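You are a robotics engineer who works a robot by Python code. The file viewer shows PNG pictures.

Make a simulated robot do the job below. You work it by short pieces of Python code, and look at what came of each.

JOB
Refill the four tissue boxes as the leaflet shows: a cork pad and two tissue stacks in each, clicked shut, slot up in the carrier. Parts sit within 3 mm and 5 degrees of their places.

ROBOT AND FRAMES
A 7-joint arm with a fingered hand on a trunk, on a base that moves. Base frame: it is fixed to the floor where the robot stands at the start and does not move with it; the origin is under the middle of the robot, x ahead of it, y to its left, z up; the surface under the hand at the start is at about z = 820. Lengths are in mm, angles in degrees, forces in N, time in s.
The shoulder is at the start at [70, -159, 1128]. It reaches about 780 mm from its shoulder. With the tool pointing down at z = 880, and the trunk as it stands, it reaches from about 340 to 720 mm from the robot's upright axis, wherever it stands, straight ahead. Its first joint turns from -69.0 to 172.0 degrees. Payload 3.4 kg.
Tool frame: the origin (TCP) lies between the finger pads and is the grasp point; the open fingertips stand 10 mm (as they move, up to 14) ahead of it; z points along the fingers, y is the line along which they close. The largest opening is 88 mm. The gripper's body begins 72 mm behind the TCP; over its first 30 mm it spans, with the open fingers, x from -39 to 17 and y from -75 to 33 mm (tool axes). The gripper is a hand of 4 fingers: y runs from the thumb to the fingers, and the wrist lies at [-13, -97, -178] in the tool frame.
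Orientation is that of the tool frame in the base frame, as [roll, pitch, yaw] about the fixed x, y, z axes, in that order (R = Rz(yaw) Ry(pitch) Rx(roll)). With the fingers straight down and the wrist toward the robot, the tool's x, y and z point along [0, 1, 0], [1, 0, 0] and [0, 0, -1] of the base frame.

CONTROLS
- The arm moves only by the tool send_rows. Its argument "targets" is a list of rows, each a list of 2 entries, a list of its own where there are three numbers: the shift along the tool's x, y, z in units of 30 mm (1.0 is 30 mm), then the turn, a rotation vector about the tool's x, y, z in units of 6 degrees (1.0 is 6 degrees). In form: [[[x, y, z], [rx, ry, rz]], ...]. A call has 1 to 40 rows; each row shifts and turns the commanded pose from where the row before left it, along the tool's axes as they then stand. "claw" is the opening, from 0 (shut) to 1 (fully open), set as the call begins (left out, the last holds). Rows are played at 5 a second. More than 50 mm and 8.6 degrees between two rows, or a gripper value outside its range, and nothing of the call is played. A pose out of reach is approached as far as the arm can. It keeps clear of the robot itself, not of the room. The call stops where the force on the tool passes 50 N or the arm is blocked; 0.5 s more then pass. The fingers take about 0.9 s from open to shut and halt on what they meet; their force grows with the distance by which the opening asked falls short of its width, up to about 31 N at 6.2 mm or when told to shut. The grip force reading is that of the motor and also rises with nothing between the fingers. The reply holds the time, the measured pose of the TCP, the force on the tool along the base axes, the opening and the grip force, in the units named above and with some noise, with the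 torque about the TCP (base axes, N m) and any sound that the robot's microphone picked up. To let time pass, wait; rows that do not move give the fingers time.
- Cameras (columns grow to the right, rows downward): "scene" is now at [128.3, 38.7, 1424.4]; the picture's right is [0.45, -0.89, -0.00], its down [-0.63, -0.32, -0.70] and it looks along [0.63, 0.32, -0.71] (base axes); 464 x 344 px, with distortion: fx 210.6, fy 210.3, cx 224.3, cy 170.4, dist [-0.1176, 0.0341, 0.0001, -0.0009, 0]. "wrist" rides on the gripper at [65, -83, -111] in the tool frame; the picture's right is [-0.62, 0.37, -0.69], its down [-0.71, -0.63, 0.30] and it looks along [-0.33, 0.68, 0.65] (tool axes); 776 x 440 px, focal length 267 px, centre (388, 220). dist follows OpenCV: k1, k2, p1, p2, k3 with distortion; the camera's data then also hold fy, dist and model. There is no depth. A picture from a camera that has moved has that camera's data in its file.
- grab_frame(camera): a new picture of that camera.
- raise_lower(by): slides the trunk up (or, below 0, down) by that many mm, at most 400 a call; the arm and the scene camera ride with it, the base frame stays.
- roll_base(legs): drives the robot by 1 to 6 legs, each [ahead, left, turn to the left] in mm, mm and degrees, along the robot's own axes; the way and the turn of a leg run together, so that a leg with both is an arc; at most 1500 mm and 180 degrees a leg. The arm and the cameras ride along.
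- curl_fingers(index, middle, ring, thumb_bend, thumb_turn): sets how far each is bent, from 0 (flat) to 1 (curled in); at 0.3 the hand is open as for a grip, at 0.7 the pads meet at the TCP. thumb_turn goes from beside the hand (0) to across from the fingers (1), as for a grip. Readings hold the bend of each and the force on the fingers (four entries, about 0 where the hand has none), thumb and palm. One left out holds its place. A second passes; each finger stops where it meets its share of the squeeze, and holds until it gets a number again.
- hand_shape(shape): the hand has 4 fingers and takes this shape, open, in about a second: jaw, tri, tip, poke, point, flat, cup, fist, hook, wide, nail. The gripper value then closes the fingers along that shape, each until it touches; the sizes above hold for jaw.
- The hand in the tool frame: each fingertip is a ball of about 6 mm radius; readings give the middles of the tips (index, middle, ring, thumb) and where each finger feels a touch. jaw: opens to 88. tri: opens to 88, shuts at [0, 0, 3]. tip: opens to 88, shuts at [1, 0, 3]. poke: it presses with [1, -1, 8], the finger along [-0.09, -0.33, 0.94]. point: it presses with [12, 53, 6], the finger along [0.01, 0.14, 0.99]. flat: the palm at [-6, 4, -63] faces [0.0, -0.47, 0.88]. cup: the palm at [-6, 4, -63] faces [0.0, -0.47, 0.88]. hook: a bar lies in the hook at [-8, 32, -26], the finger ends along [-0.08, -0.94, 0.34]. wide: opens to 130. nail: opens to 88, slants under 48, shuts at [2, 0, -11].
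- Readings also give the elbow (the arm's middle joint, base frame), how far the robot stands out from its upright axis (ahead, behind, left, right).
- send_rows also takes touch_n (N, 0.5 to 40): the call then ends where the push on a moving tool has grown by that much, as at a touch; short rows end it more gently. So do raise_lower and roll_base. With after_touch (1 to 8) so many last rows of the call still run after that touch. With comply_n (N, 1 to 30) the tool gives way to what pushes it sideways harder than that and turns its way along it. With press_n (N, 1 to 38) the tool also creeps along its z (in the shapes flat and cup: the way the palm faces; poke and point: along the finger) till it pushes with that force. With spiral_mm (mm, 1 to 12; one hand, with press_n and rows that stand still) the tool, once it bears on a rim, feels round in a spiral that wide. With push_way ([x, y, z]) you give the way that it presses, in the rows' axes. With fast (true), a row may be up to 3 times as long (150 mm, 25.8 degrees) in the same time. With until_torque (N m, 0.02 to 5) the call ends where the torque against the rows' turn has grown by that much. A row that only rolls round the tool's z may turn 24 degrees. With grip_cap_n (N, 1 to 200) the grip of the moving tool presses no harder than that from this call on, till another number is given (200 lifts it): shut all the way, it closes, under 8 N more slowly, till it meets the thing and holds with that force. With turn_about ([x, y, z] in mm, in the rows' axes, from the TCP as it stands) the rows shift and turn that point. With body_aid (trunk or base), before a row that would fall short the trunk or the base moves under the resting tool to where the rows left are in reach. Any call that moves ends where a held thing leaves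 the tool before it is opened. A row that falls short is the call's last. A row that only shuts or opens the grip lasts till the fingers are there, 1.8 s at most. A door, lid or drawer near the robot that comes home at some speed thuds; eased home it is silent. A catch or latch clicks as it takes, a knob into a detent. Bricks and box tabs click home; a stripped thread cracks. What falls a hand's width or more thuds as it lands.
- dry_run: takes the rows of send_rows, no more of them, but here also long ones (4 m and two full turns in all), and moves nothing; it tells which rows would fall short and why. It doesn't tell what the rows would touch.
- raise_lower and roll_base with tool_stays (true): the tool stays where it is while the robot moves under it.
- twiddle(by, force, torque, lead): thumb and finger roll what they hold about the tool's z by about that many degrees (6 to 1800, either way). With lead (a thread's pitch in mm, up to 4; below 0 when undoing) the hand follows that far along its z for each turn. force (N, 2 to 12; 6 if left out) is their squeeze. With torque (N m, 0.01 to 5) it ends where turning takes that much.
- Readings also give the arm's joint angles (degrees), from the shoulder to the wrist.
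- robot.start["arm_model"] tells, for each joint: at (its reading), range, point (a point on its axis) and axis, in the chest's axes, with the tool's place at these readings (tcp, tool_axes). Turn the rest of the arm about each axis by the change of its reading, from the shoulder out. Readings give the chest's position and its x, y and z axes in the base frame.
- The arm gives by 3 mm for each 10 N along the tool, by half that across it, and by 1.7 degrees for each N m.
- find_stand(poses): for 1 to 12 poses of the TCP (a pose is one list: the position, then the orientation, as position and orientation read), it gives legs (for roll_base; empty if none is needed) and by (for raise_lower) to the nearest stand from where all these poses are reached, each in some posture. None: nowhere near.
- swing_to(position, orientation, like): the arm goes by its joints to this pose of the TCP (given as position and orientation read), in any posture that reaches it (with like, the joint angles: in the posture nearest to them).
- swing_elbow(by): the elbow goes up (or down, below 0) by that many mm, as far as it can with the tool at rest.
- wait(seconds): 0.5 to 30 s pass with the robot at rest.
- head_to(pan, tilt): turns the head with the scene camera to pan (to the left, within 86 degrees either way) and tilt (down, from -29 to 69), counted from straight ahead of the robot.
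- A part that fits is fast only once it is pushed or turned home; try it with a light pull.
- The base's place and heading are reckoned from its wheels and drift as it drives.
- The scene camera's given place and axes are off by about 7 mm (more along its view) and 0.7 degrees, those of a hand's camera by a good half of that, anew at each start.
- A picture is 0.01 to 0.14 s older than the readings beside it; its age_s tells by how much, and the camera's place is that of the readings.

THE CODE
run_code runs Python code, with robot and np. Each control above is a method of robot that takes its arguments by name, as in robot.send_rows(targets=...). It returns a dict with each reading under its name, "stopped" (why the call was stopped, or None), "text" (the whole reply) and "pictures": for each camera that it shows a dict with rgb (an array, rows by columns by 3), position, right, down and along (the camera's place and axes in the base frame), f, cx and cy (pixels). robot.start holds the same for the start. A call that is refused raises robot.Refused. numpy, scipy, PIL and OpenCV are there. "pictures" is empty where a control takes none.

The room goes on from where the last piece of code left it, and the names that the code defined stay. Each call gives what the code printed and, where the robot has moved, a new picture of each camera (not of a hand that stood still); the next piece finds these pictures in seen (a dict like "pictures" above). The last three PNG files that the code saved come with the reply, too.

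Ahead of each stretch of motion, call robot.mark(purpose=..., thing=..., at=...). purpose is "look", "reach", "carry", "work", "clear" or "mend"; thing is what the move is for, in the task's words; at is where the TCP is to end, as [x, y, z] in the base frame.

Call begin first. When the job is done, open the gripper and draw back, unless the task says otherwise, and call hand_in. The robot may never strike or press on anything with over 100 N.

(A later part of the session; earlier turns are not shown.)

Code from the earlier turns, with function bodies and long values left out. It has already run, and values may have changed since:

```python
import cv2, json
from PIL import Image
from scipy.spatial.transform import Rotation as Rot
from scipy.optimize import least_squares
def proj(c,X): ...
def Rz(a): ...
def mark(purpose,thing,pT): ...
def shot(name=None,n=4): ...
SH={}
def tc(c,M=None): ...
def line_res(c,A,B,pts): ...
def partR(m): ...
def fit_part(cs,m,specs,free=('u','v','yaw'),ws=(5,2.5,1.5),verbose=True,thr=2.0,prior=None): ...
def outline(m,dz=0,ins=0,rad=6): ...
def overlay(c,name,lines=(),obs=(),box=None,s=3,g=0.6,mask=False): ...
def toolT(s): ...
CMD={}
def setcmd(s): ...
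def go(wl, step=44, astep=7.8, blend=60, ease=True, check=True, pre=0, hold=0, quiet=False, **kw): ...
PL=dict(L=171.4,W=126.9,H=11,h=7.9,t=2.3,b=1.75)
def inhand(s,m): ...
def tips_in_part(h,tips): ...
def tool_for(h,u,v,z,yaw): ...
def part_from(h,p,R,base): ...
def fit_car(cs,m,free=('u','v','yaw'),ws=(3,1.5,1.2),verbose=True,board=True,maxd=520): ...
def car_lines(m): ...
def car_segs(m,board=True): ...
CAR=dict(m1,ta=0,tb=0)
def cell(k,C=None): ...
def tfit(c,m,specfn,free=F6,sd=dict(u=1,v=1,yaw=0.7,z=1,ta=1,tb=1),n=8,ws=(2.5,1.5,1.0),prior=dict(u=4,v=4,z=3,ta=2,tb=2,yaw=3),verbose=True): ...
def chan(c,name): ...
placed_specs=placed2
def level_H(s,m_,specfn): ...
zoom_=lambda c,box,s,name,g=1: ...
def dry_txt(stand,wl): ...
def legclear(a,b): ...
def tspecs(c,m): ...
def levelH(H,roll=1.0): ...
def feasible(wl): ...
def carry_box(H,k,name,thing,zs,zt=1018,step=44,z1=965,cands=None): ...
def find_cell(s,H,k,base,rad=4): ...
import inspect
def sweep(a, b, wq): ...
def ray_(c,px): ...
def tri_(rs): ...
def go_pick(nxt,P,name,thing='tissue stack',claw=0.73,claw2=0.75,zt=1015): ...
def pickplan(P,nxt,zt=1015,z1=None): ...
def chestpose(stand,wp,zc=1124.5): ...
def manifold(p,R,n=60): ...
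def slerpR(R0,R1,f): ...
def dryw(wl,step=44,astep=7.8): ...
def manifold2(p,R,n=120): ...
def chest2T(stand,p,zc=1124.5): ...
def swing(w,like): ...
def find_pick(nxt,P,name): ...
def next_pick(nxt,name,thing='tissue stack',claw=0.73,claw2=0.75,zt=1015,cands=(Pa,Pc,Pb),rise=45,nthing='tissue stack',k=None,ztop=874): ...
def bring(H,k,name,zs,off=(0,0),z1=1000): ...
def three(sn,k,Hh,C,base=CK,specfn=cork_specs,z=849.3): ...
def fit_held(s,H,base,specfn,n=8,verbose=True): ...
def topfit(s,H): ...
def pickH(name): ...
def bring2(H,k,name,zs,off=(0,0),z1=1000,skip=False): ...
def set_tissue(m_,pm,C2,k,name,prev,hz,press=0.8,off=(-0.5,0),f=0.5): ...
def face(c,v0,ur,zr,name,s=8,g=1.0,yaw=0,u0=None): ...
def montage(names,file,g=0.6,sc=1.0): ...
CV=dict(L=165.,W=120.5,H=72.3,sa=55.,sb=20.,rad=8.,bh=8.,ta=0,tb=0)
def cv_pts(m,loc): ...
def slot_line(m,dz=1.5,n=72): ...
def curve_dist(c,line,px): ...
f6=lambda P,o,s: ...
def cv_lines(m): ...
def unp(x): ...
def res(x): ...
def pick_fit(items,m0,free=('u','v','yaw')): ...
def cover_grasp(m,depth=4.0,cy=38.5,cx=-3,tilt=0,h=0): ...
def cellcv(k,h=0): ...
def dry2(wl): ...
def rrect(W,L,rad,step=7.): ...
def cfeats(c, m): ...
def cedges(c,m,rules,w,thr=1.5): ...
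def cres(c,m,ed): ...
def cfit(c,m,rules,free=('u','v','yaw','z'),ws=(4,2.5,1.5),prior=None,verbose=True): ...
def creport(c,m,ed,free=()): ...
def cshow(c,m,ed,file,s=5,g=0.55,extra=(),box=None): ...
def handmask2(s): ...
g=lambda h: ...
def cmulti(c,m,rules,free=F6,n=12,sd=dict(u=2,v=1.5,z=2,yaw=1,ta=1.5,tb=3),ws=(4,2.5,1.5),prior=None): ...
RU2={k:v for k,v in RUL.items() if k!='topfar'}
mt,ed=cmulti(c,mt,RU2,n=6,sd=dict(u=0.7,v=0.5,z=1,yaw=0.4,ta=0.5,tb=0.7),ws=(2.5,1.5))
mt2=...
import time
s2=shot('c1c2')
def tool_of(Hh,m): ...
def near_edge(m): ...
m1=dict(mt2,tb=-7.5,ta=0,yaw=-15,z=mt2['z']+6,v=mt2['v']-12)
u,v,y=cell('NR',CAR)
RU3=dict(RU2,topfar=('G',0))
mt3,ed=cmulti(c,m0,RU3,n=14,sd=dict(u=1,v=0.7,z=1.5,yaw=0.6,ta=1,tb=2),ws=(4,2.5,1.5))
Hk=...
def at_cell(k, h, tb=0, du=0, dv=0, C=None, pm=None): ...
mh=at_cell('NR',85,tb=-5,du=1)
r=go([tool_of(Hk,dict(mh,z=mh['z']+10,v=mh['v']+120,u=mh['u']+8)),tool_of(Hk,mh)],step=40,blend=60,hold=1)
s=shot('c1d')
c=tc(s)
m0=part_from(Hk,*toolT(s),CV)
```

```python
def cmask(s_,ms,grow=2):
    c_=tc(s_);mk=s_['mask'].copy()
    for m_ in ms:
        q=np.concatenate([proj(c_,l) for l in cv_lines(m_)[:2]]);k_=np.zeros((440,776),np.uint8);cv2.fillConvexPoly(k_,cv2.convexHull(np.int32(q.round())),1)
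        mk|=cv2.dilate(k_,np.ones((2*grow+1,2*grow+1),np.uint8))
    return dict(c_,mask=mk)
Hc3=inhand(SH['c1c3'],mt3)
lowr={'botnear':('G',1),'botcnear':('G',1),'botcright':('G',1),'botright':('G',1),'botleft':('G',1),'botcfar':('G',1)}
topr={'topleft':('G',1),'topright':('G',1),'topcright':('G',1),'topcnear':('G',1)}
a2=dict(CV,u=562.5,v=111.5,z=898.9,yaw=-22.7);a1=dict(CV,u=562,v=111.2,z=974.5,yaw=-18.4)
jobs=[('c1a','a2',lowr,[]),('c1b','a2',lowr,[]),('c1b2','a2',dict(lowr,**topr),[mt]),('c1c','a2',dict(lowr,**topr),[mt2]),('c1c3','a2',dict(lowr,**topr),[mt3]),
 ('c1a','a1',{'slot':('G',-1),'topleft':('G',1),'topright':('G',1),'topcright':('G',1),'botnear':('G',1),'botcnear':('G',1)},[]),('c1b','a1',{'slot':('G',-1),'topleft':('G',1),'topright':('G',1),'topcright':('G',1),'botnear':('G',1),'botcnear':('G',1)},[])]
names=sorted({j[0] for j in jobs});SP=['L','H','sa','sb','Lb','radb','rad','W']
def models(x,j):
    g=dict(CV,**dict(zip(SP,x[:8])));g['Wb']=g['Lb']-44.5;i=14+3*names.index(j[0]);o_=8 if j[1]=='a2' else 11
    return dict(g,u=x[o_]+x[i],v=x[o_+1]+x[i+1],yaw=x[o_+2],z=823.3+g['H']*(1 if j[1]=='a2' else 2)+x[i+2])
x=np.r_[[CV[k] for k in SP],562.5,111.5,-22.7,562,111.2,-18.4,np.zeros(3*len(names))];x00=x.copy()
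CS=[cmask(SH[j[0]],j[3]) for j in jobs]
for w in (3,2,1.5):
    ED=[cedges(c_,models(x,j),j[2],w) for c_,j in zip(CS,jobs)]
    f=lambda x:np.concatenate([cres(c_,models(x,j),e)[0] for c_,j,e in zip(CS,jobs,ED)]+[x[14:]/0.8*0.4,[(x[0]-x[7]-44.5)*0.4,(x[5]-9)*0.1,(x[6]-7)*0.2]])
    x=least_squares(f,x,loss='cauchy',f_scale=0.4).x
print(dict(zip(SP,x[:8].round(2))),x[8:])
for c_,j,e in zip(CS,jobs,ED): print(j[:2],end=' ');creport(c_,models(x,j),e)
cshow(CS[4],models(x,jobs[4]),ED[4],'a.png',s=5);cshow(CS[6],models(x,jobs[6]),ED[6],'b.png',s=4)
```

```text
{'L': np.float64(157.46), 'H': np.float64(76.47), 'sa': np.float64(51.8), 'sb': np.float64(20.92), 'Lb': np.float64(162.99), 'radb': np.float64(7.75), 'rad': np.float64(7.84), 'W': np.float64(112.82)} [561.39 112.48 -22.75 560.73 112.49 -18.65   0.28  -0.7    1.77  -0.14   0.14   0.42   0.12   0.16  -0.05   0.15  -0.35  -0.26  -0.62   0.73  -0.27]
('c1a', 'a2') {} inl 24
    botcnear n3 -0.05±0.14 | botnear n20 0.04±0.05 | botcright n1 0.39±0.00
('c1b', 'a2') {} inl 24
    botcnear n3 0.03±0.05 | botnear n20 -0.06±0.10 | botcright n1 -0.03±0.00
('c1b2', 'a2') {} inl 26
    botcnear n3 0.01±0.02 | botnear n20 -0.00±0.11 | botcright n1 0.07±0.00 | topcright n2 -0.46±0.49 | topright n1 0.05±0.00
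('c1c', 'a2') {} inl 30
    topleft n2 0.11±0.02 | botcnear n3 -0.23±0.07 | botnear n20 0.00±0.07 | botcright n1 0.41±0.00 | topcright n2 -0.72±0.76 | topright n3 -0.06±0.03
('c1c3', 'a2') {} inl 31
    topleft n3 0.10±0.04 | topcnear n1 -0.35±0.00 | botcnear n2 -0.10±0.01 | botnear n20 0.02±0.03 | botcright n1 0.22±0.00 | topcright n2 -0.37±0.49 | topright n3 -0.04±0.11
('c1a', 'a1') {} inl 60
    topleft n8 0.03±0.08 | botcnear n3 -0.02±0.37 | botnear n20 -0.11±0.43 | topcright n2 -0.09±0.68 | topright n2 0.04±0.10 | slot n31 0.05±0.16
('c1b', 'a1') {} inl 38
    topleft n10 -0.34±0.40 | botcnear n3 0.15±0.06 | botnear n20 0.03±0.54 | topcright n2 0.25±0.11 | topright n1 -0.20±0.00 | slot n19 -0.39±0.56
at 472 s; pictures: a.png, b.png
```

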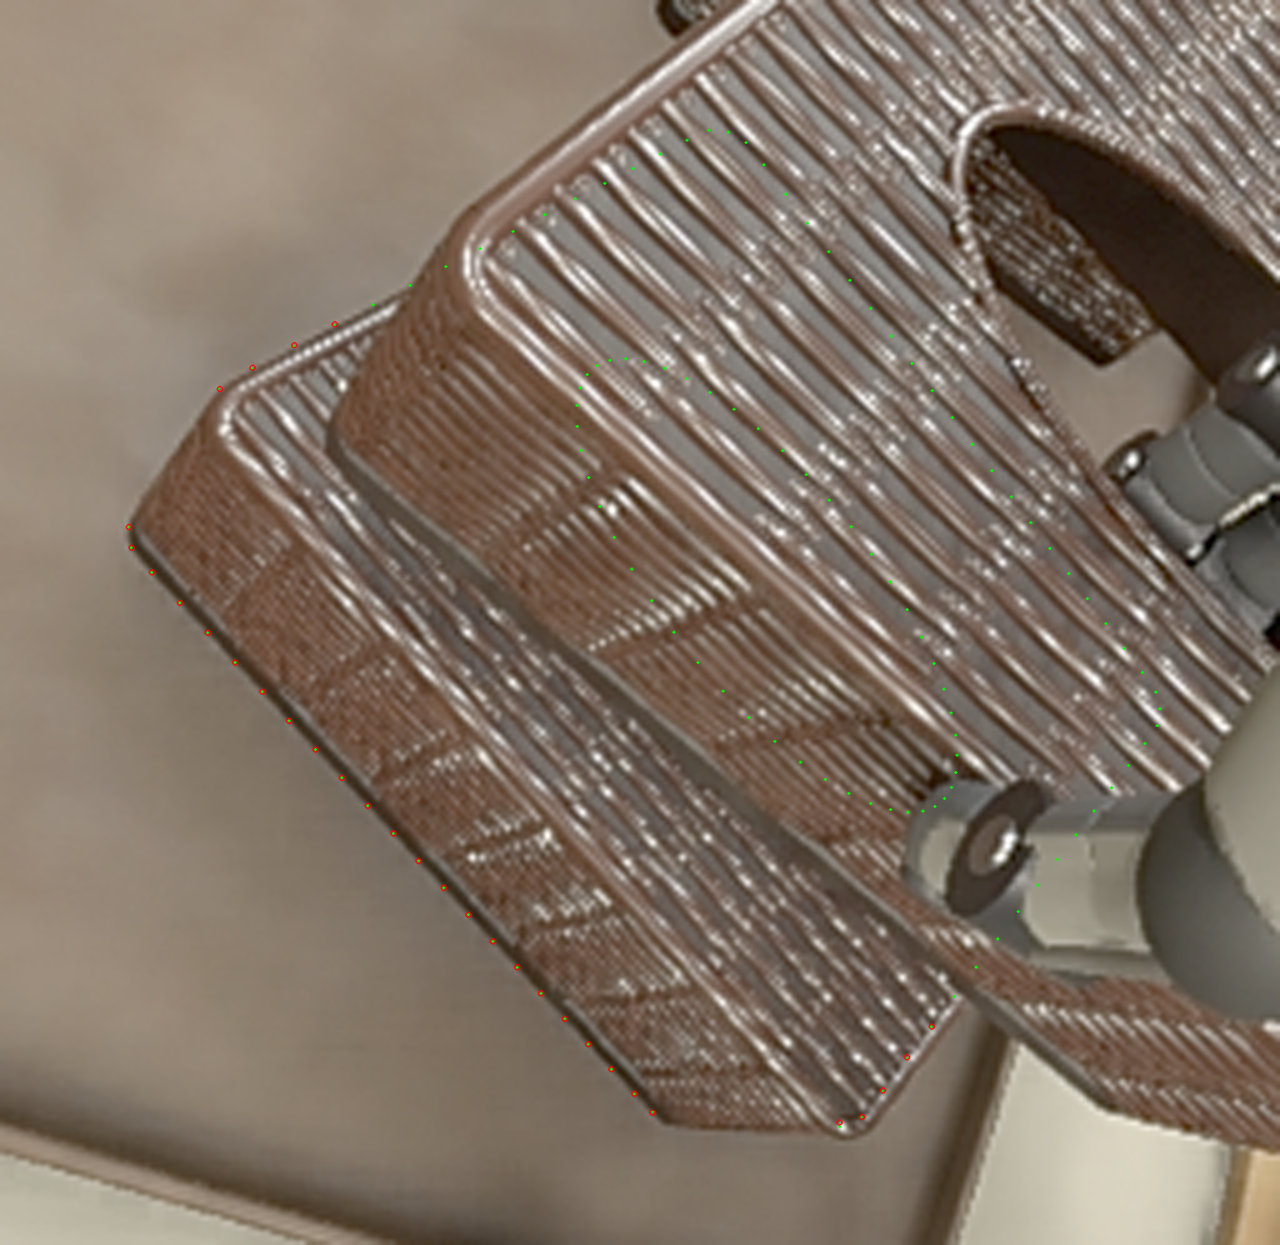

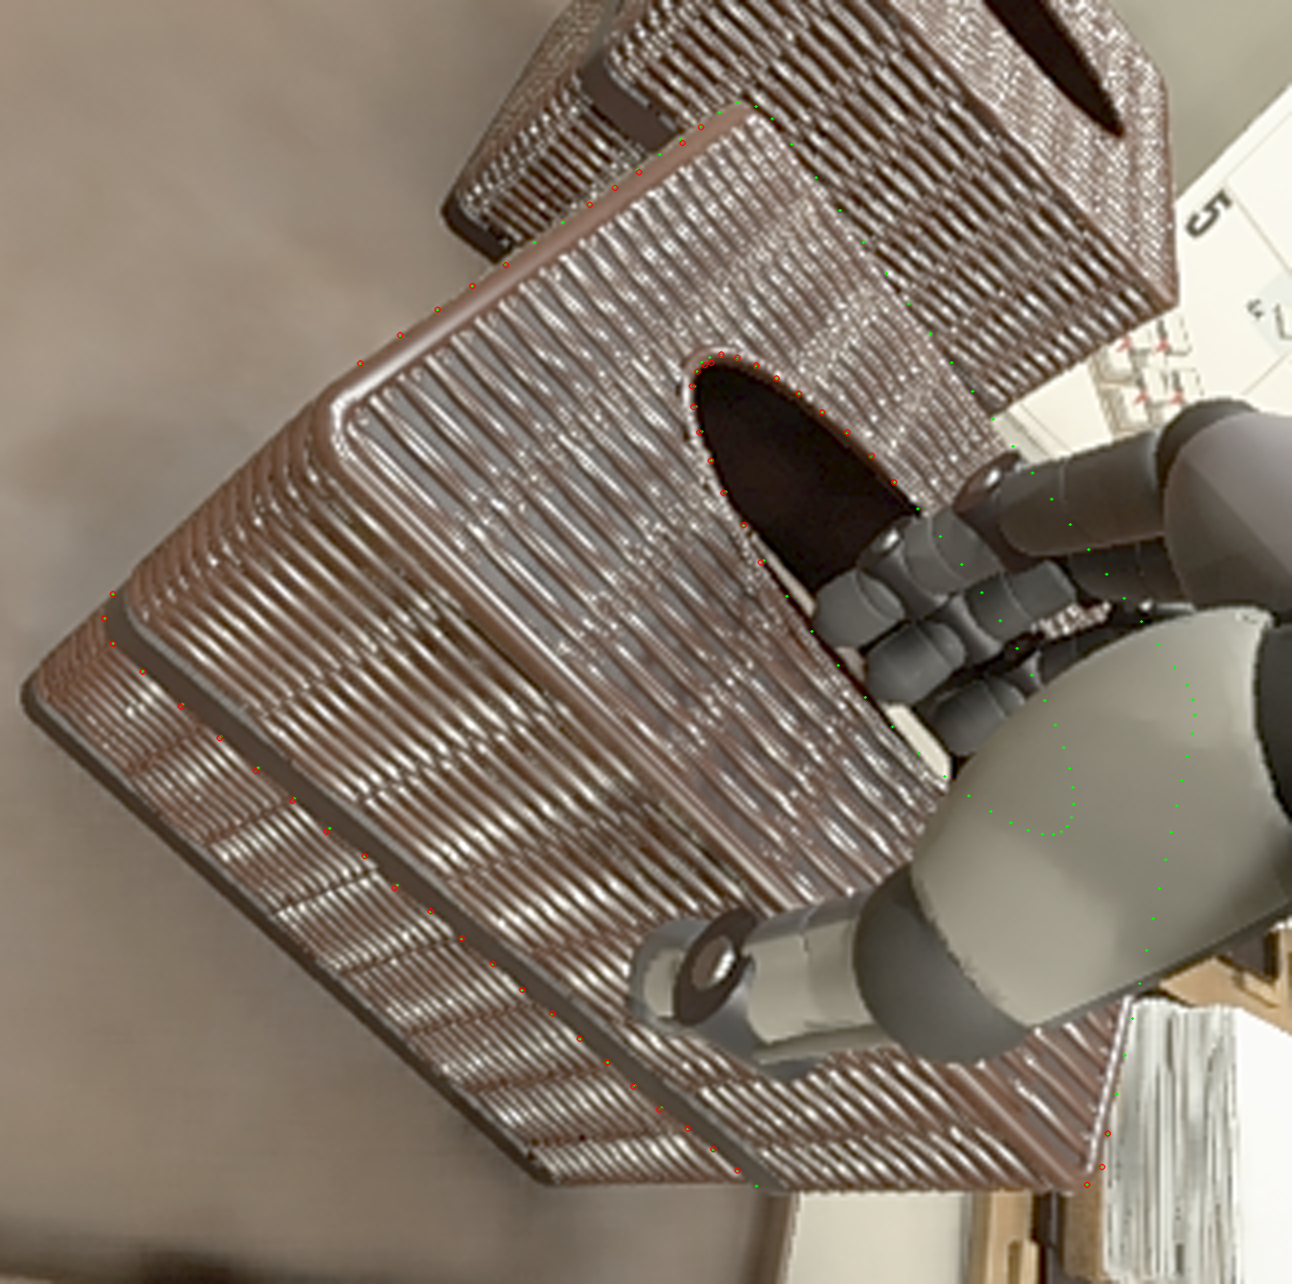

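```python
CV.update(L=157.5,W=112.9,H=76.4,sa=51.8,sb=20.9,Lb=163.2,Wb=118.7,radb=7.8,rad=7.8)
RH={'slot':('G',0),'topleft':('G',0),'topright':('G',0),'topfar':('G',0),'topcfar':('G',0),'topcleft':('G',0),'botnear':('G',0),'botcnear':('G',0),'botcright':('G',0),'topcright':('G',0)}
s=SH['c1d'];c=tc(s);m0=part_from(Hk,*toolT(s),CV)
mc,ed=cmulti(c,m0,RH,n=20,sd=dict(u=1,v=0.7,z=1.5,yaw=0.6,ta=1,tb=1.5),ws=(3,2,1.5))
print(tips_in_part(inhand(s,mc),s['r']['fingertips']),inhand(s,mc)[0])
def find_car(s,cc,rad=3,C0=None):
    best=None;C0=C0 or CAR
    for du in rad*np.arange(-2,3):
      for dv in rad*np.arange(-2,3):
        try: C1,obs=fit_car(cc,dict(C0,u=C0['u']+du,v=C0['v']+dv,z=836.3),free=('u','v','yaw'),ws=(3,1.5,1.2),board=False,verbose=False)
        except Exception: continue
        S=car_segs(C1,False);q=sum((abs(line_res(cc,S[i][0],S[i][1],p))<0.45).sum() for _,i,p in obs)
        if best is None or q>best[0]: best=(q,C1,obs)
    C1,obs=fit_car(cc,best[1],free=('u','v','yaw','z'),ws=(1.5,1.2),board=False);print('carrier',best[0]);return C1,obs
cc=cmask(s,[mc],3)
C1,o3=find_car(s,cc);u,v,y=cell('NR',C1);print(u,v,y)
pm,obs2=tfit(cc,dict(PL,u=u-1.9,v=v+1.2,z=C1['z']+5.7,yaw=y,ta=0,tb=0),placed_specs,free=('u','v','yaw'),n=8,sd=dict(u=1,v=1,yaw=0.3))
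nm,P_,K_,T_,vis=cfeats(c,mc)
overlay(c,'a.png',[P_[vis],outline(pm,rad=10)]+car_lines(C1),[(c,0,np.array([e[1] for e in ed]))]+[(c,a,b) for _,a,b in obs2+o3],box=(110,50,510,400),s=4,g=0.6)
```

```text
{'u': 519.81, 'v': -413.05, 'yaw': -0.74, 'z': 999.01, 'ta': -0.46, 'tb': -2.68} inl 49
    topcleft n3 -0.53±0.64 | topleft n14 0.02±0.34 | botcnear n2 0.45±0.11 | botnear n15 0.01±0.15 | topcright n2 -0.74±0.68 | topright n1 0.68±0.00 | topfar n10 0.10±0.42 | slot n20 0.01±0.68
[[-30.34   6.63 -13.32]
 [-34.18  -7.76 -13.4 ]
 [-28.8  -21.92 -11.67]
 [-66.7    1.79  -7.68]] [ -0.13  43.89 -15.62]
{'u': 604.97, 'v': -307.54, 'yaw': -0.46, 'z': 835.03} n 48 mad 0.10
    {'ui': (10, 0.09), 'uo': (10, 0.06), 'vi': (12, 0.1), 'vo': (16, -0.02)}
carrier 40
523.8147739837151 -412.1658869979534 -0.4556692482622919
{'L': 171.4, 'W': 126.9, 'H': 11, 'h': 7.9, 't': 2.3, 'b': 1.75, 'Hv': 9.2, 'u': 521.83, 'v': -411.84, 'z': 840.73, 'yaw': -0.44, 'ta': 0, 'tb': 0}
    near/- n15 0.04±0.11 | right/- n1 -0.03±0.00 | right/+ n1 0.03±0.00 | near/+ n11 -0.00±0.02
   inliers 28
at 472 s; pictures: a.png
```

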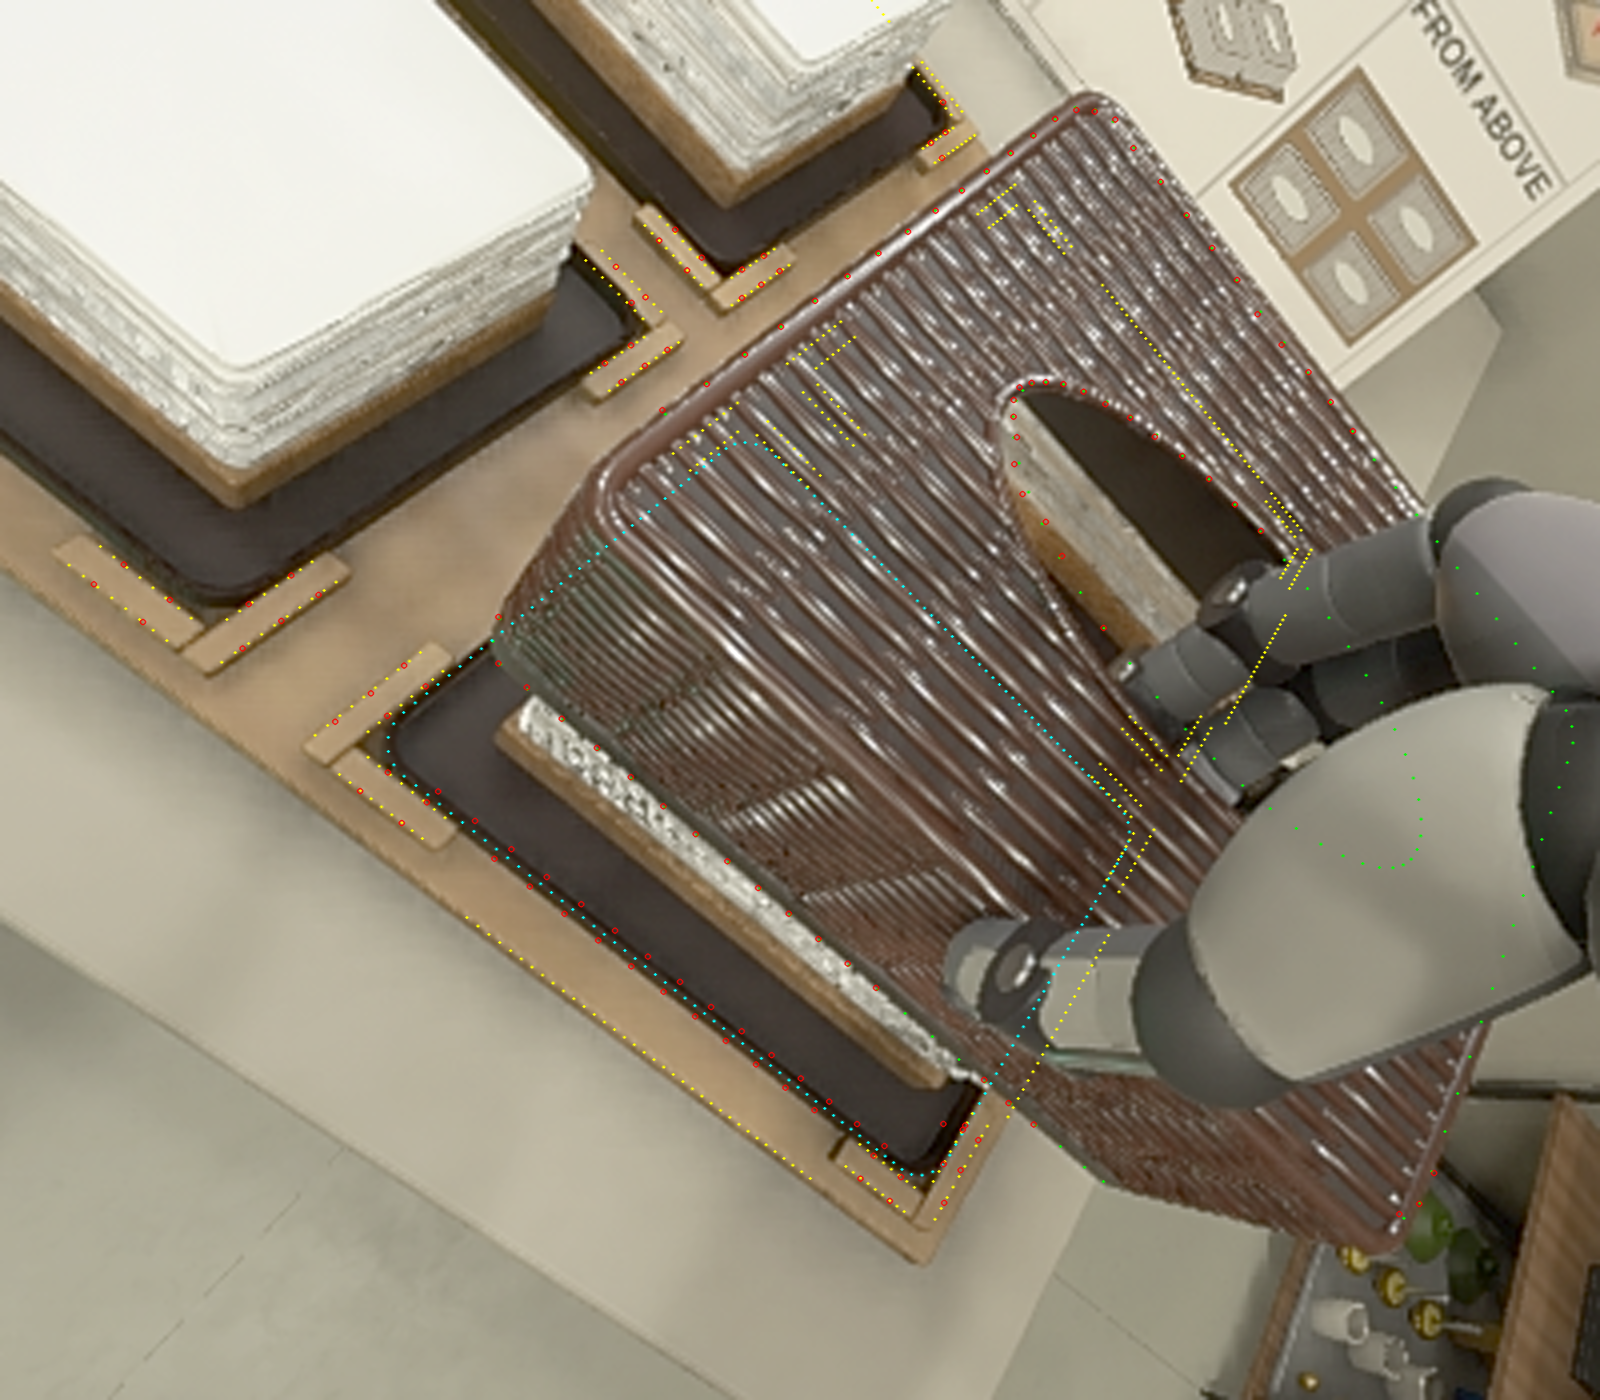

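```python
from scipy.ndimage import grey_opening
_chan0=chan
def chan(c,ch):
    if ch=='O':
        a=c['rgb'].astype(float).mean(2)**0.5*16
        return cv2.morphologyEx(a.astype(np.float32),cv2.MORPH_OPEN,cv2.getStructuringElement(cv2.MORPH_ELLIPSE,(5,5))).astype(float)
    if ch=='Rd':
        a=cv2.GaussianBlur(c['rgb'].astype(np.float32),(0,0),0.5);return 150*(a[...,0]-a[...,1])/(a[...,0]+a[...,1]+12)
    return _chan0(c,ch)
Image.fromarray(np.clip(cv2.resize(np.hstack([chan(c,'O')[50:400,200:500],chan(c,'Rd')[50:400,200:500]*6+40]),None,fx=2.6,fy=2.6,interpolation=cv2.INTER_CUBIC),0,255).astype(np.uint8)).save('b.png')
RH={'slot':('O',0),'topleft':('O',1),'topright':('O',0),'topfar':('O',1),'topcfar':('O',1),'topcleft':('O',1),'botnear':('G',0),'botcnear':('G',0),'botcright':('G',1),'topcright':('O',0)}
mc,ed=cmulti(c,m0,RH,n=20,sd=dict(u=1,v=0.7,z=1.5,yaw=0.6,ta=1,tb=1.5),ws=(3,2,1.5))
print(tips_in_part(inhand(s,mc),s['r']['fingertips']),inhand(s,mc)[0],near_edge(mc))
cshow(c,mc,ed,'a.png',s=4.5)
```

```text
{'u': 514.89, 'v': -412.43, 'yaw': -0.87, 'z': 1001.6, 'ta': -0.78, 'tb': -6.34} inl 58
    topcleft n3 0.25±0.18 | topleft n14 -0.05±0.10 | botcnear n2 0.19±0.21 | botnear n15 0.02±0.13 | topright n1 0.97±0.00 | topfar n10 -0.05±0.07 | slot n20 -0.10±0.58
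[[-26.53   6.12 -14.44]
 [-30.34  -8.28 -14.36]
 [-24.83 -22.44 -13.07]
 [-62.44   1.16  -6.52]] [  0.53  38.69 -17.58] [[ 465.48 -340.16  918.14]
 [ 463.17 -485.33  920.11]
 [ 583.44 -341.86  931.24]
 [ 581.13 -487.03  933.22]]
at 472 s; pictures: b.png, a.png
```

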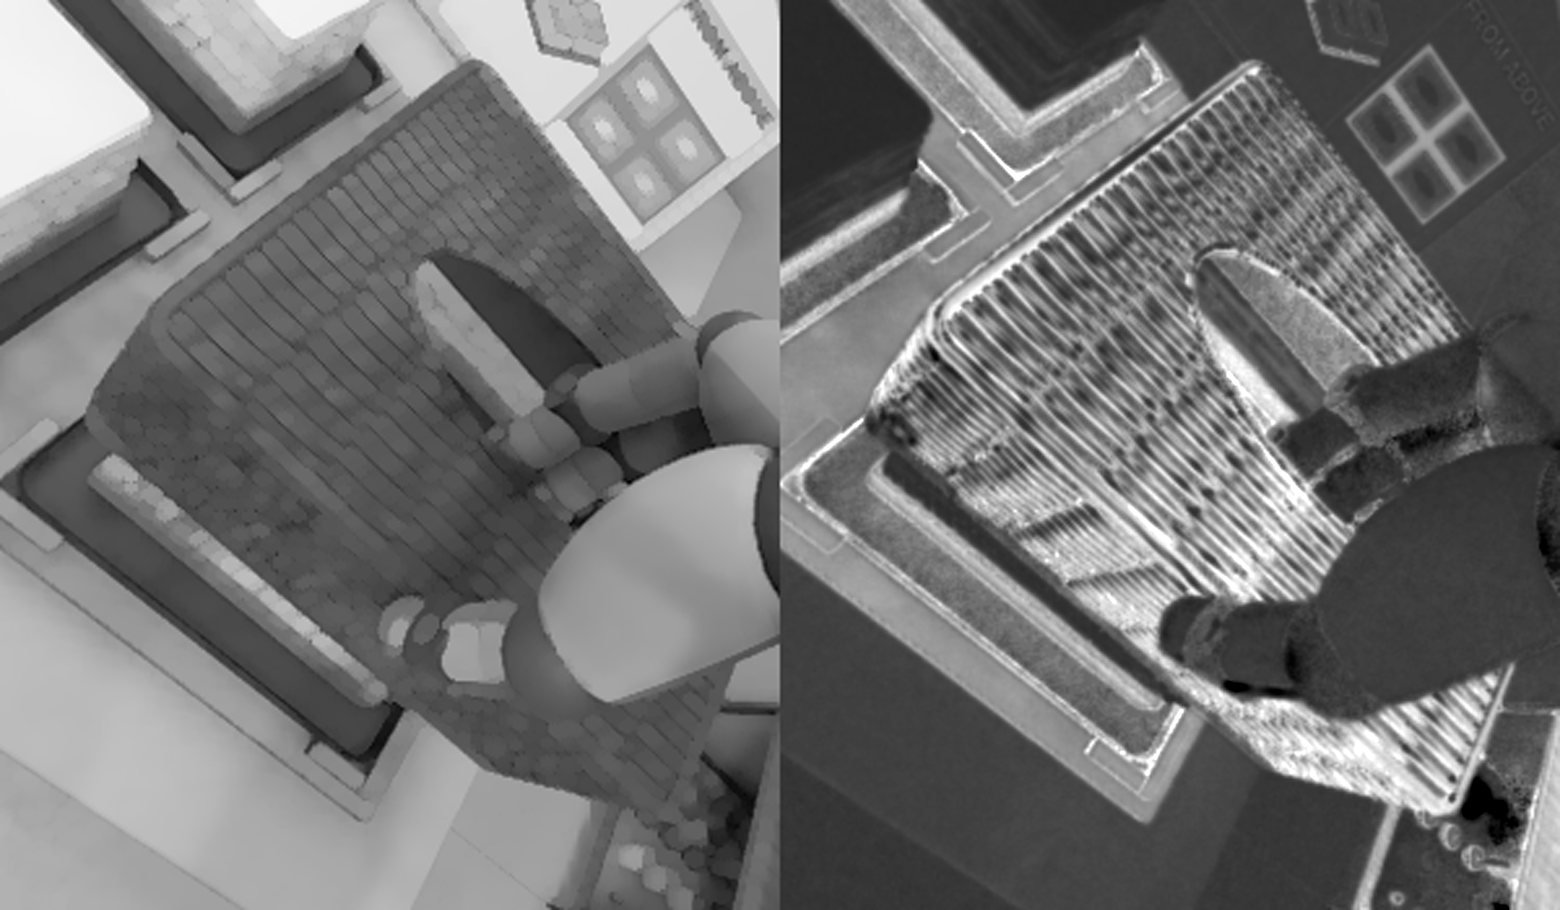

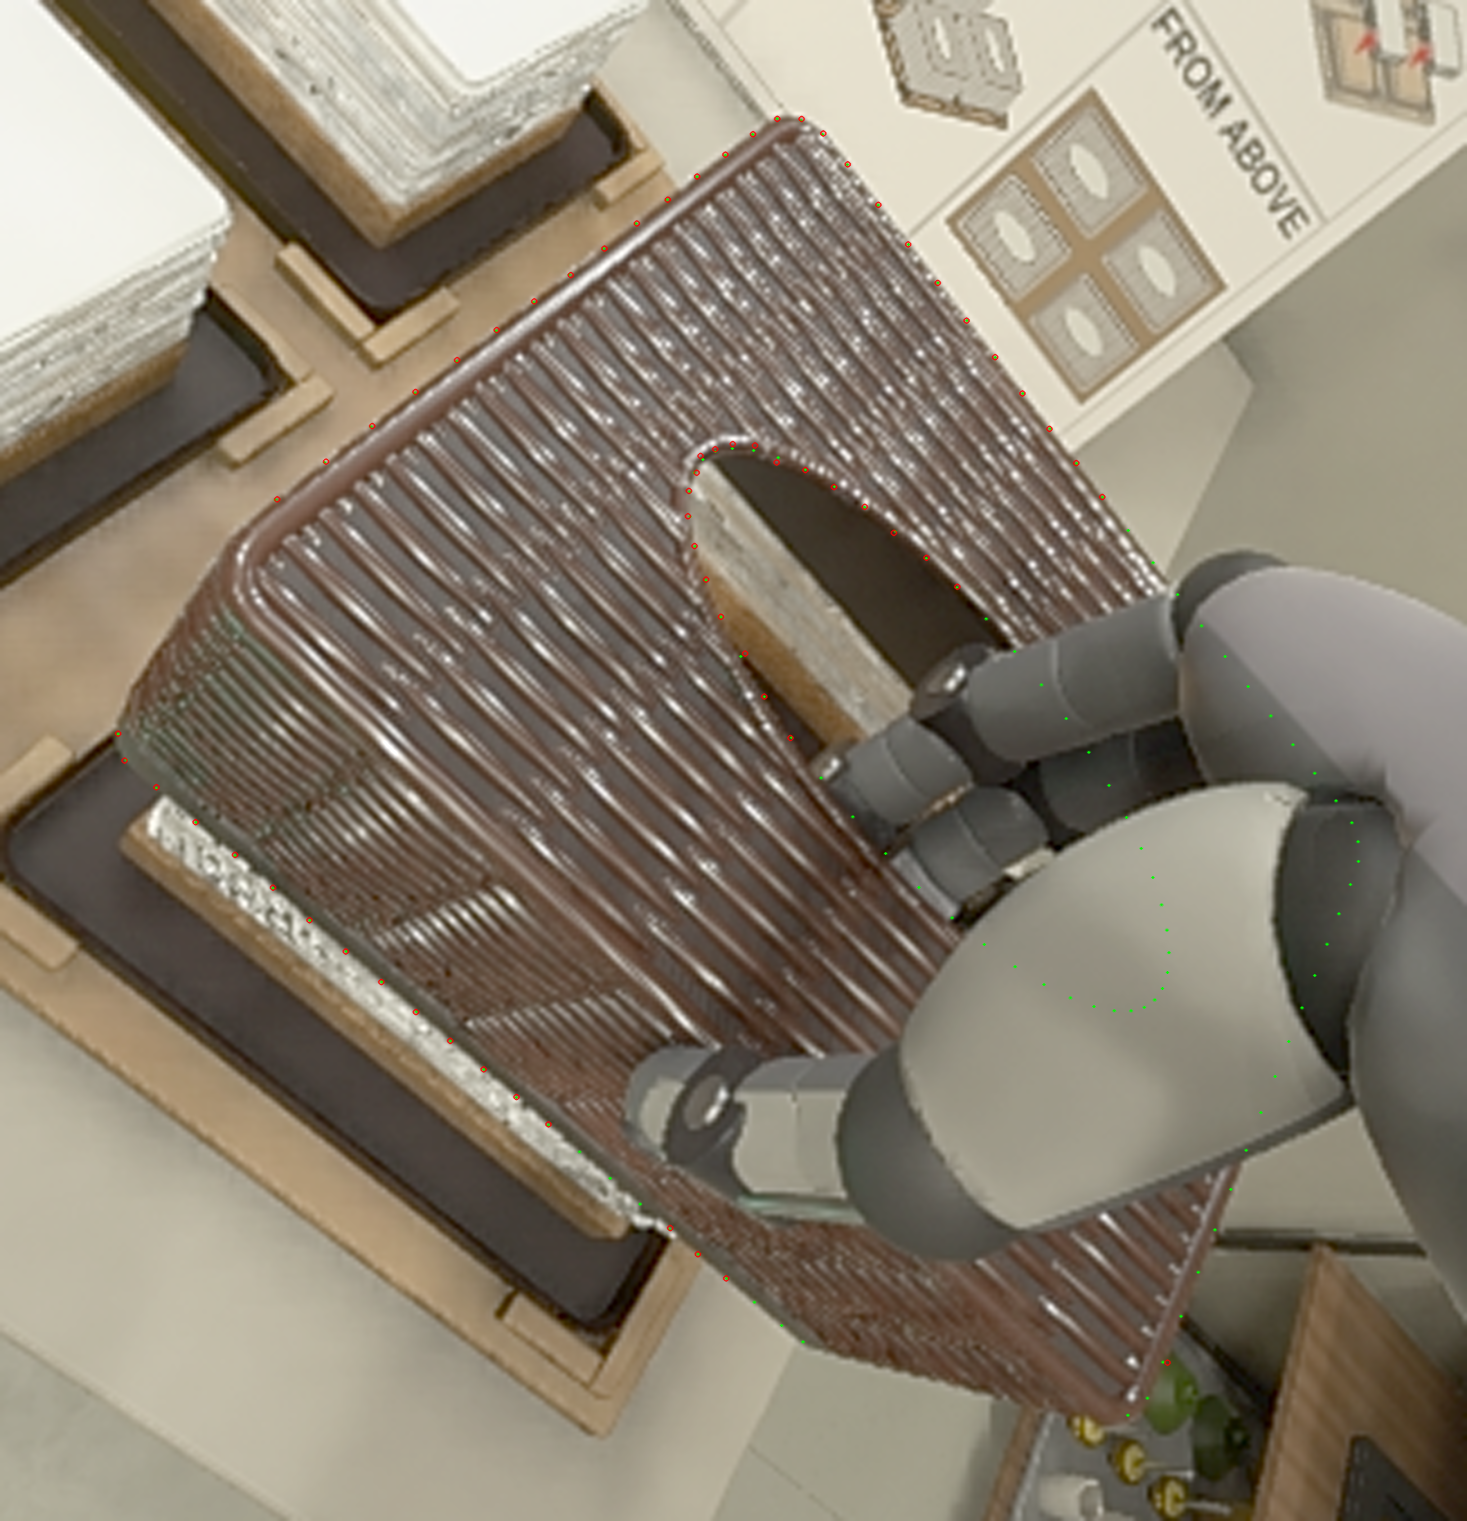

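```python
CAR.update(u=C1['u'],v=C1['v'],yaw=C1['yaw'])
def at_far(pm,h,tb=4,du=0,dv=0):
    m_=dict(CV,u=0,v=0,z=0,yaw=pm['yaw'],ta=0,tb=tb);e=np.array([pm['u'],pm['v'],pm['z']-7.9+h])+Rz(pm['yaw'])@np.array([CV['Wb']/2+du,dv,0])
    o_=e-partR(m_)@np.array([CV['Wb']/2,0,-CV['H']]);return dict(m_,u=o_[0],v=o_[1],z=o_[2])
Hk=inhand(s,mc);pm0=dict(pm,v=cell('NR',C1)[1]+1.0)
w1=tool_of(Hk,at_far(pm0,66,tb=0,du=0));w2=tool_of(Hk,at_far(pm0,14,tb=4,du=-0.7))
print(near_edge(at_far(pm0,14,tb=4,du=-0.7)),w2[0])
mark('carry','cover',w2[0]-[0,0,10])
r=go([w1,w2],step=16,astep=3,blend=15,hold=2)
s=shot('c1e');s['mask']=handmask2(s);c=tc(s);setcmd(s)
m0=part_from(Hk,*toolT(s),CV)
mc,ed=cmulti(c,m0,RH,n=12,sd=dict(u=1,v=0.7,z=1,yaw=0.6,ta=1,tb=1),ws=(3,2,1.5))
print(tips_in_part(inhand(s,mc),s['r']['fingertips']),inhand(s,mc)[0],near_edge(mc))
cc=cmask(s,[mc],2)
C2,o3=fit_car(cc,C1,free=('u','v','z'),ws=(3,2,1.2,1.0),board=False);u,v,y=cell('NR',C2);print(u,v,y)
pm,obs2=tfit(cc,dict(PL,u=u-1.9,v=v+1.2,z=C2['z']+5.7,yaw=y,ta=0,tb=0),placed_specs,free=('u','v','yaw'),n=8,sd=dict(u=1,v=1,yaw=0.3))
nm,P_,K_,T_,vis=cfeats(c,mc)
overlay(c,'a.png',[P_[vis],outline(pm,rad=10)]+car_lines(C2),[(c,0,np.array([e[1] for e in ed]))]+[(c,a,b) for _,a,b in obs2+o3],box=(110,50,510,400),s=4,g=0.6)
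```

```text
[[ 462.63 -338.11  855.11]
 [ 461.52 -483.31  855.11]
 [ 581.04 -339.02  846.83]
 [ 579.93 -484.21  846.83]] [ 484.45 -410.51  921.86]
t 474.3 TCP [ 485.44 -410.67  923.7 ] yaw -0.1 tilt [-16.87   3.7 ] F [-0.2, 1.3, -0.9] T [0.02, 0.03, -0.01] gap 23.5 grip 5.8 stop None
  bend [0.61, 0.64, 0.6, 0.56, 1.0] ff [4.2, 0.0, 0.4, 0.0, 4.4, 0.0] tips [[5.5, 16.2, 2.9], [-8.9, 12.4, 2.8], [-22.9, 17.4, -0.6], [-0.6, -21.3, 2.4]]
   ['mean force: [0.29, 0.41, -1.48]', 'touch: [[6.0, 20.4, -8.2], -, [-23.7, 21.4, -10.1], [-0.5, -16.6, 0.5]]', "joints allow a turn about the tool's z of: [80.0, -120.0]"]
{'u': 526.52, 'v': -410.31, 'yaw': 0.9, 'z': 927.5, 'ta': 0.59, 'tb': 4.57} inl 57
    topcleft n3 -0.11±0.34 | topleft n14 0.09±0.11 | botcnear n2 -0.16±0.06 | botnear n14 0.02±0.06 | topcright n1 -0.19±0.00 | topfar n9 0.02±0.17 | slot n21 -0.08±0.57
[[-26.15   6.17 -14.69]
 [-30.29  -8.13 -14.55]
 [-25.11 -22.4  -13.09]
 [-62.84   0.75  -6.41]] [  0.96  38.66 -17.42] [[ 460.15 -337.99  856.83]
 [ 462.38 -483.16  855.32]
 [ 578.46 -336.07  847.37]
 [ 580.69 -481.25  845.86]]
Traceback (most recent call last):
  File "code116", line 4, in chan
    return _chan0(c,name)
  File "code116", line 4, in chan
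    return _chan0(c,name)
  File "code116", line 4, in chan
    return _chan0(c,name)
RecursionError: maximum recursion depth exceeded
at 474 s; pictures: scene, wrist
```

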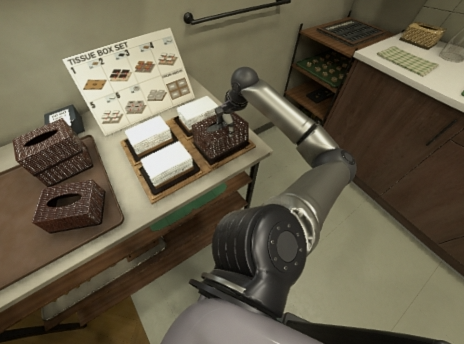

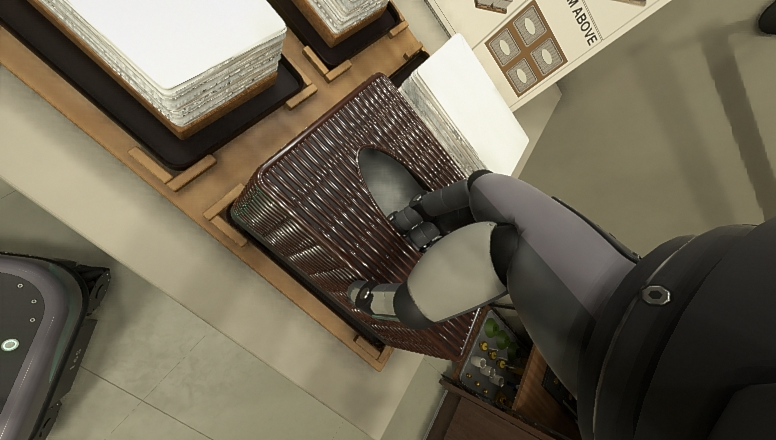

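```python
def chan(c,name):
    a=c['rgb'].astype(float)
    if name=='C': return a
    if name=='L': return 16*np.sqrt(a.mean(2)+2)
    if name=='B': return a[...,2]
    if name=='R': return a[...,0]
    if name=='RB': return a[...,0]-a[...,2]
    if name=='S': return 200*(a[...,0]-a[...,2])/(a[...,0]+a[...,2]+20)
    if name=='O': return cv2.morphologyEx((a.mean(2)**0.5*16).astype(np.float32),cv2.MORPH_OPEN,cv2.getStructuringElement(cv2.MORPH_ELLIPSE,(5,5))).astype(float)
def look_rim(s,mc,k,C1,off,img='a.png'):
    c=tc(s);cc=cmask(s,[mc],1)
    C2,o3=fit_car(cc,C1,free=('u','v','z','yaw'),ws=(3,2,1.2,1.0),board=False);u,v,y=cell(k,C2)
    pm=dict(PL,u=u+off[0],v=v+off[1],z=C2['z']+5.7,yaw=y,ta=0,tb=0)
    p2,obs2=fit_part(cc,pm,[x for x in placed_specs(cc,pm) if x[0]=='near' and x[3]=='+'],free=('u',),ws=(2,1.2),verbose=False)
    print('cell',round(u,2),round(v,2),round(y,2),'plate u by rim',round(p2['u']-u,2),[len(o[2]) for o in obs2])
    loc=(near_edge(mc)-[pm['u'],pm['v'],pm['z']-7.9])@Rz(y)
    print('lower corners in plate frame (NL,NR,FL,FR): du',(loc[:,0]-np.array([-1,-1,1,1])*CV['Wb']/2).round(1),'dv',(loc[:,1]-np.array([1,-1,1,-1])*(CV['Lb']/2-9)).round(1),'h',loc[:,2].round(1))
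    nm,P_,K_,T_,vis=cfeats(c,mc)
    overlay(c,img,[P_[vis],outline(pm,ins=2.3,rad=8)]+car_lines(C2),[(c,a,b) for _,a,b in obs2+o3],box=(110,50,510,400),s=4,g=0.5)
    return pm,C2
pm,C2=look_rim(s,mc,'NR',C1,(-1.9,1.2))
```

```text
{'u': 604.68, 'v': -308.1, 'z': 835.88, 'yaw': -0.46} n 43 mad 0.15
    {'ui': (8, -0.19), 'uo': (10, -0.11), 'vi': (10, 0.11), 'vo': (15, 0.14)}
cell 523.51 -412.72 -0.46 plate u by rim -1.78 [7]
lower corners in plate frame (NL,NR,FL,FR): du [-2.7  0.7 -3.1  0.3] dv [0.4 0.5 3.3 3.3] h [23.1 21.6 13.7 12.2]
at 474 s; pictures: a.png
```

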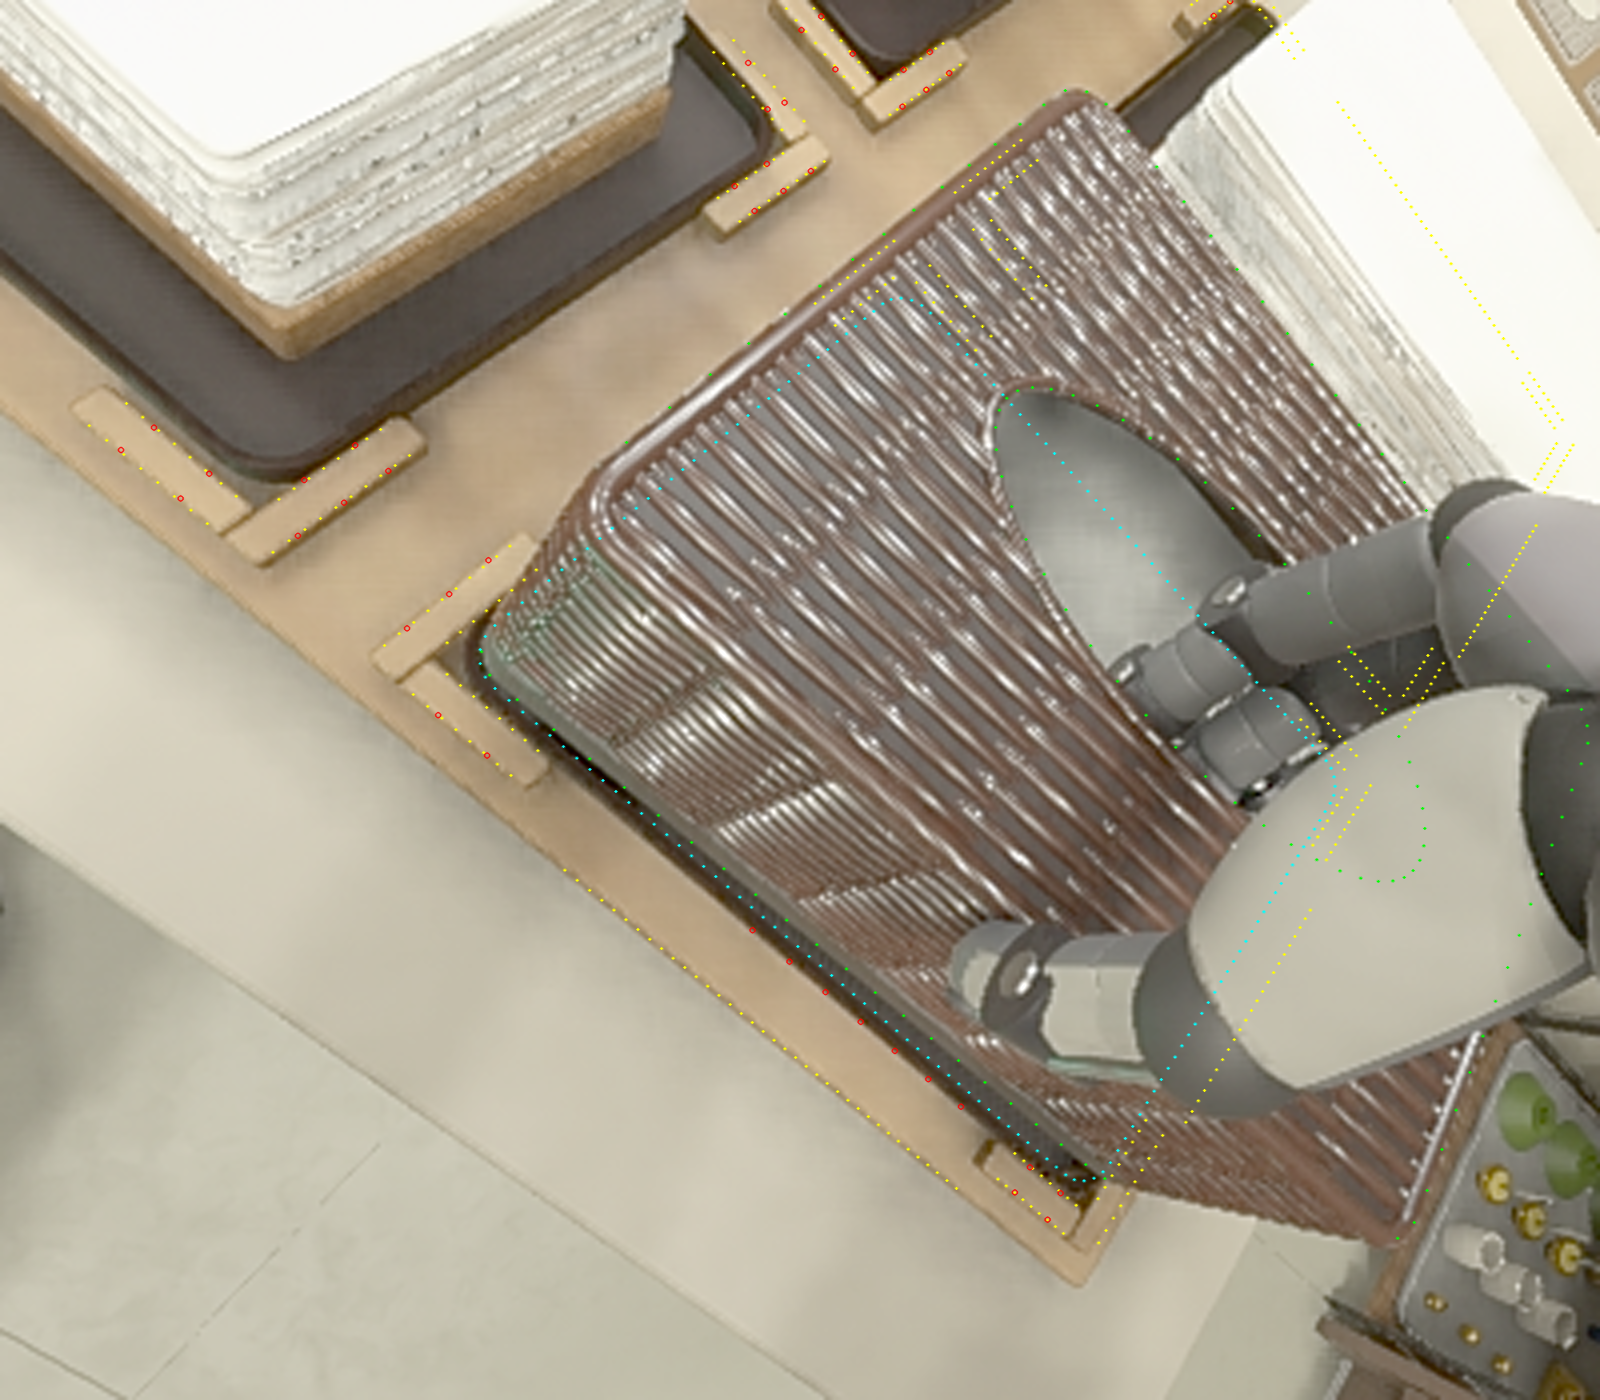

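```python
Hk=inhand(s,mc)
w1=tool_of(Hk,at_far(pm,11,tb=4.3,du=-0.3));w2=tool_of(Hk,at_far(pm,3.8,tb=4.3,du=0))
r=go([w1,w2],step=3,astep=1.2,blend=1,hold=2,touch_n=2.5)
s=shot('c1f');s['mask']=handmask2(s);c=tc(s);setcmd(s)
m0=part_from(Hk,*toolT(s),CV)
mc,ed=cmulti(c,m0,RH,n=12,sd=dict(u=1,v=0.7,z=1,yaw=0.6,ta=1,tb=1),ws=(3,2,1.5))
print(tips_in_part(inhand(s,mc),s['r']['fingertips']),inhand(s,mc)[0])
pm,C2=look_rim(s,mc,'NR',C2,(-1.9,1.2))
p_,R_=toolT(s);print('tip bottoms over tissue',(np.array(r['fingertips'])@R_.T+p_)[:3,2]-6-(pm['z']+56.1))
```

```text
t 476.6 TCP [ 485.62 -410.41  913.9 ] yaw -1.7 tilt [-16.51   3.53] F [-0.1, 0.0, -0.9] T [-0.04, 0.0, -0.04] gap 21.0 grip 5.9 stop None
  bend [0.61, 0.65, 0.6, 0.59, 1.0] ff [5.4, 0.4, 0.1, 0.0, 5.9, 0.0] tips [[5.5, 16.2, 2.9], [-8.7, 12.0, 2.8], [-22.9, 17.4, -0.6], [0.1, -20.2, 1.1]]
   ['mean force: [-0.07, -0.09, -0.61]', 'touch: [[5.9, 18.5, -9.1], [-10.5, 20.2, -10.7], -, [0.0, -15.7, 0.8]]', "joints allow a turn about the tool's z of: [90.0, -120.0]"]
{'u': 524.99, 'v': -411.94, 'yaw': -0.17, 'z': 922.32, 'ta': 1.37, 'tb': 5.21} inl 60
    topcleft n2 0.27±0.64 | topleft n14 -0.02±0.19 | botcnear n3 -0.03±0.40 | botnear n20 0.01±0.06 | botcright n1 0.41±0.00 | topcright n1 0.70±0.00 | topright n2 -0.82±0.47 | topfar n7 -0.00±0.46 | slot n19 0.04±0.32
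[[-23.8    6.66 -17.42]
 [-28.42  -7.4  -16.91]
 [-22.98 -21.87 -15.13]
 [-59.26   2.3   -8.43]] [  0.28  36.15 -19.21]
{'u': 604.41, 'v': -307.69, 'z': 836.55, 'yaw': -0.44} n 39 mad 0.14
    {'ui': (4, 0.34), 'uo': (10, 0.0), 'vi': (10, 0.16), 'vo': (15, 0.14)}
cell 523.28 -412.33 -0.44 plate u by rim -1.9 []
lower corners in plate frame (NL,NR,FL,FR): du [-3.4 -2.8 -3.8 -3.3] dv [0.7 0.7 1.3 1.4] h [19.  15.6  8.2  4.8]
tip bottoms over tissue [2.95 3.53 4.47]
at 477 s; pictures: scene, wrist, a.png
```

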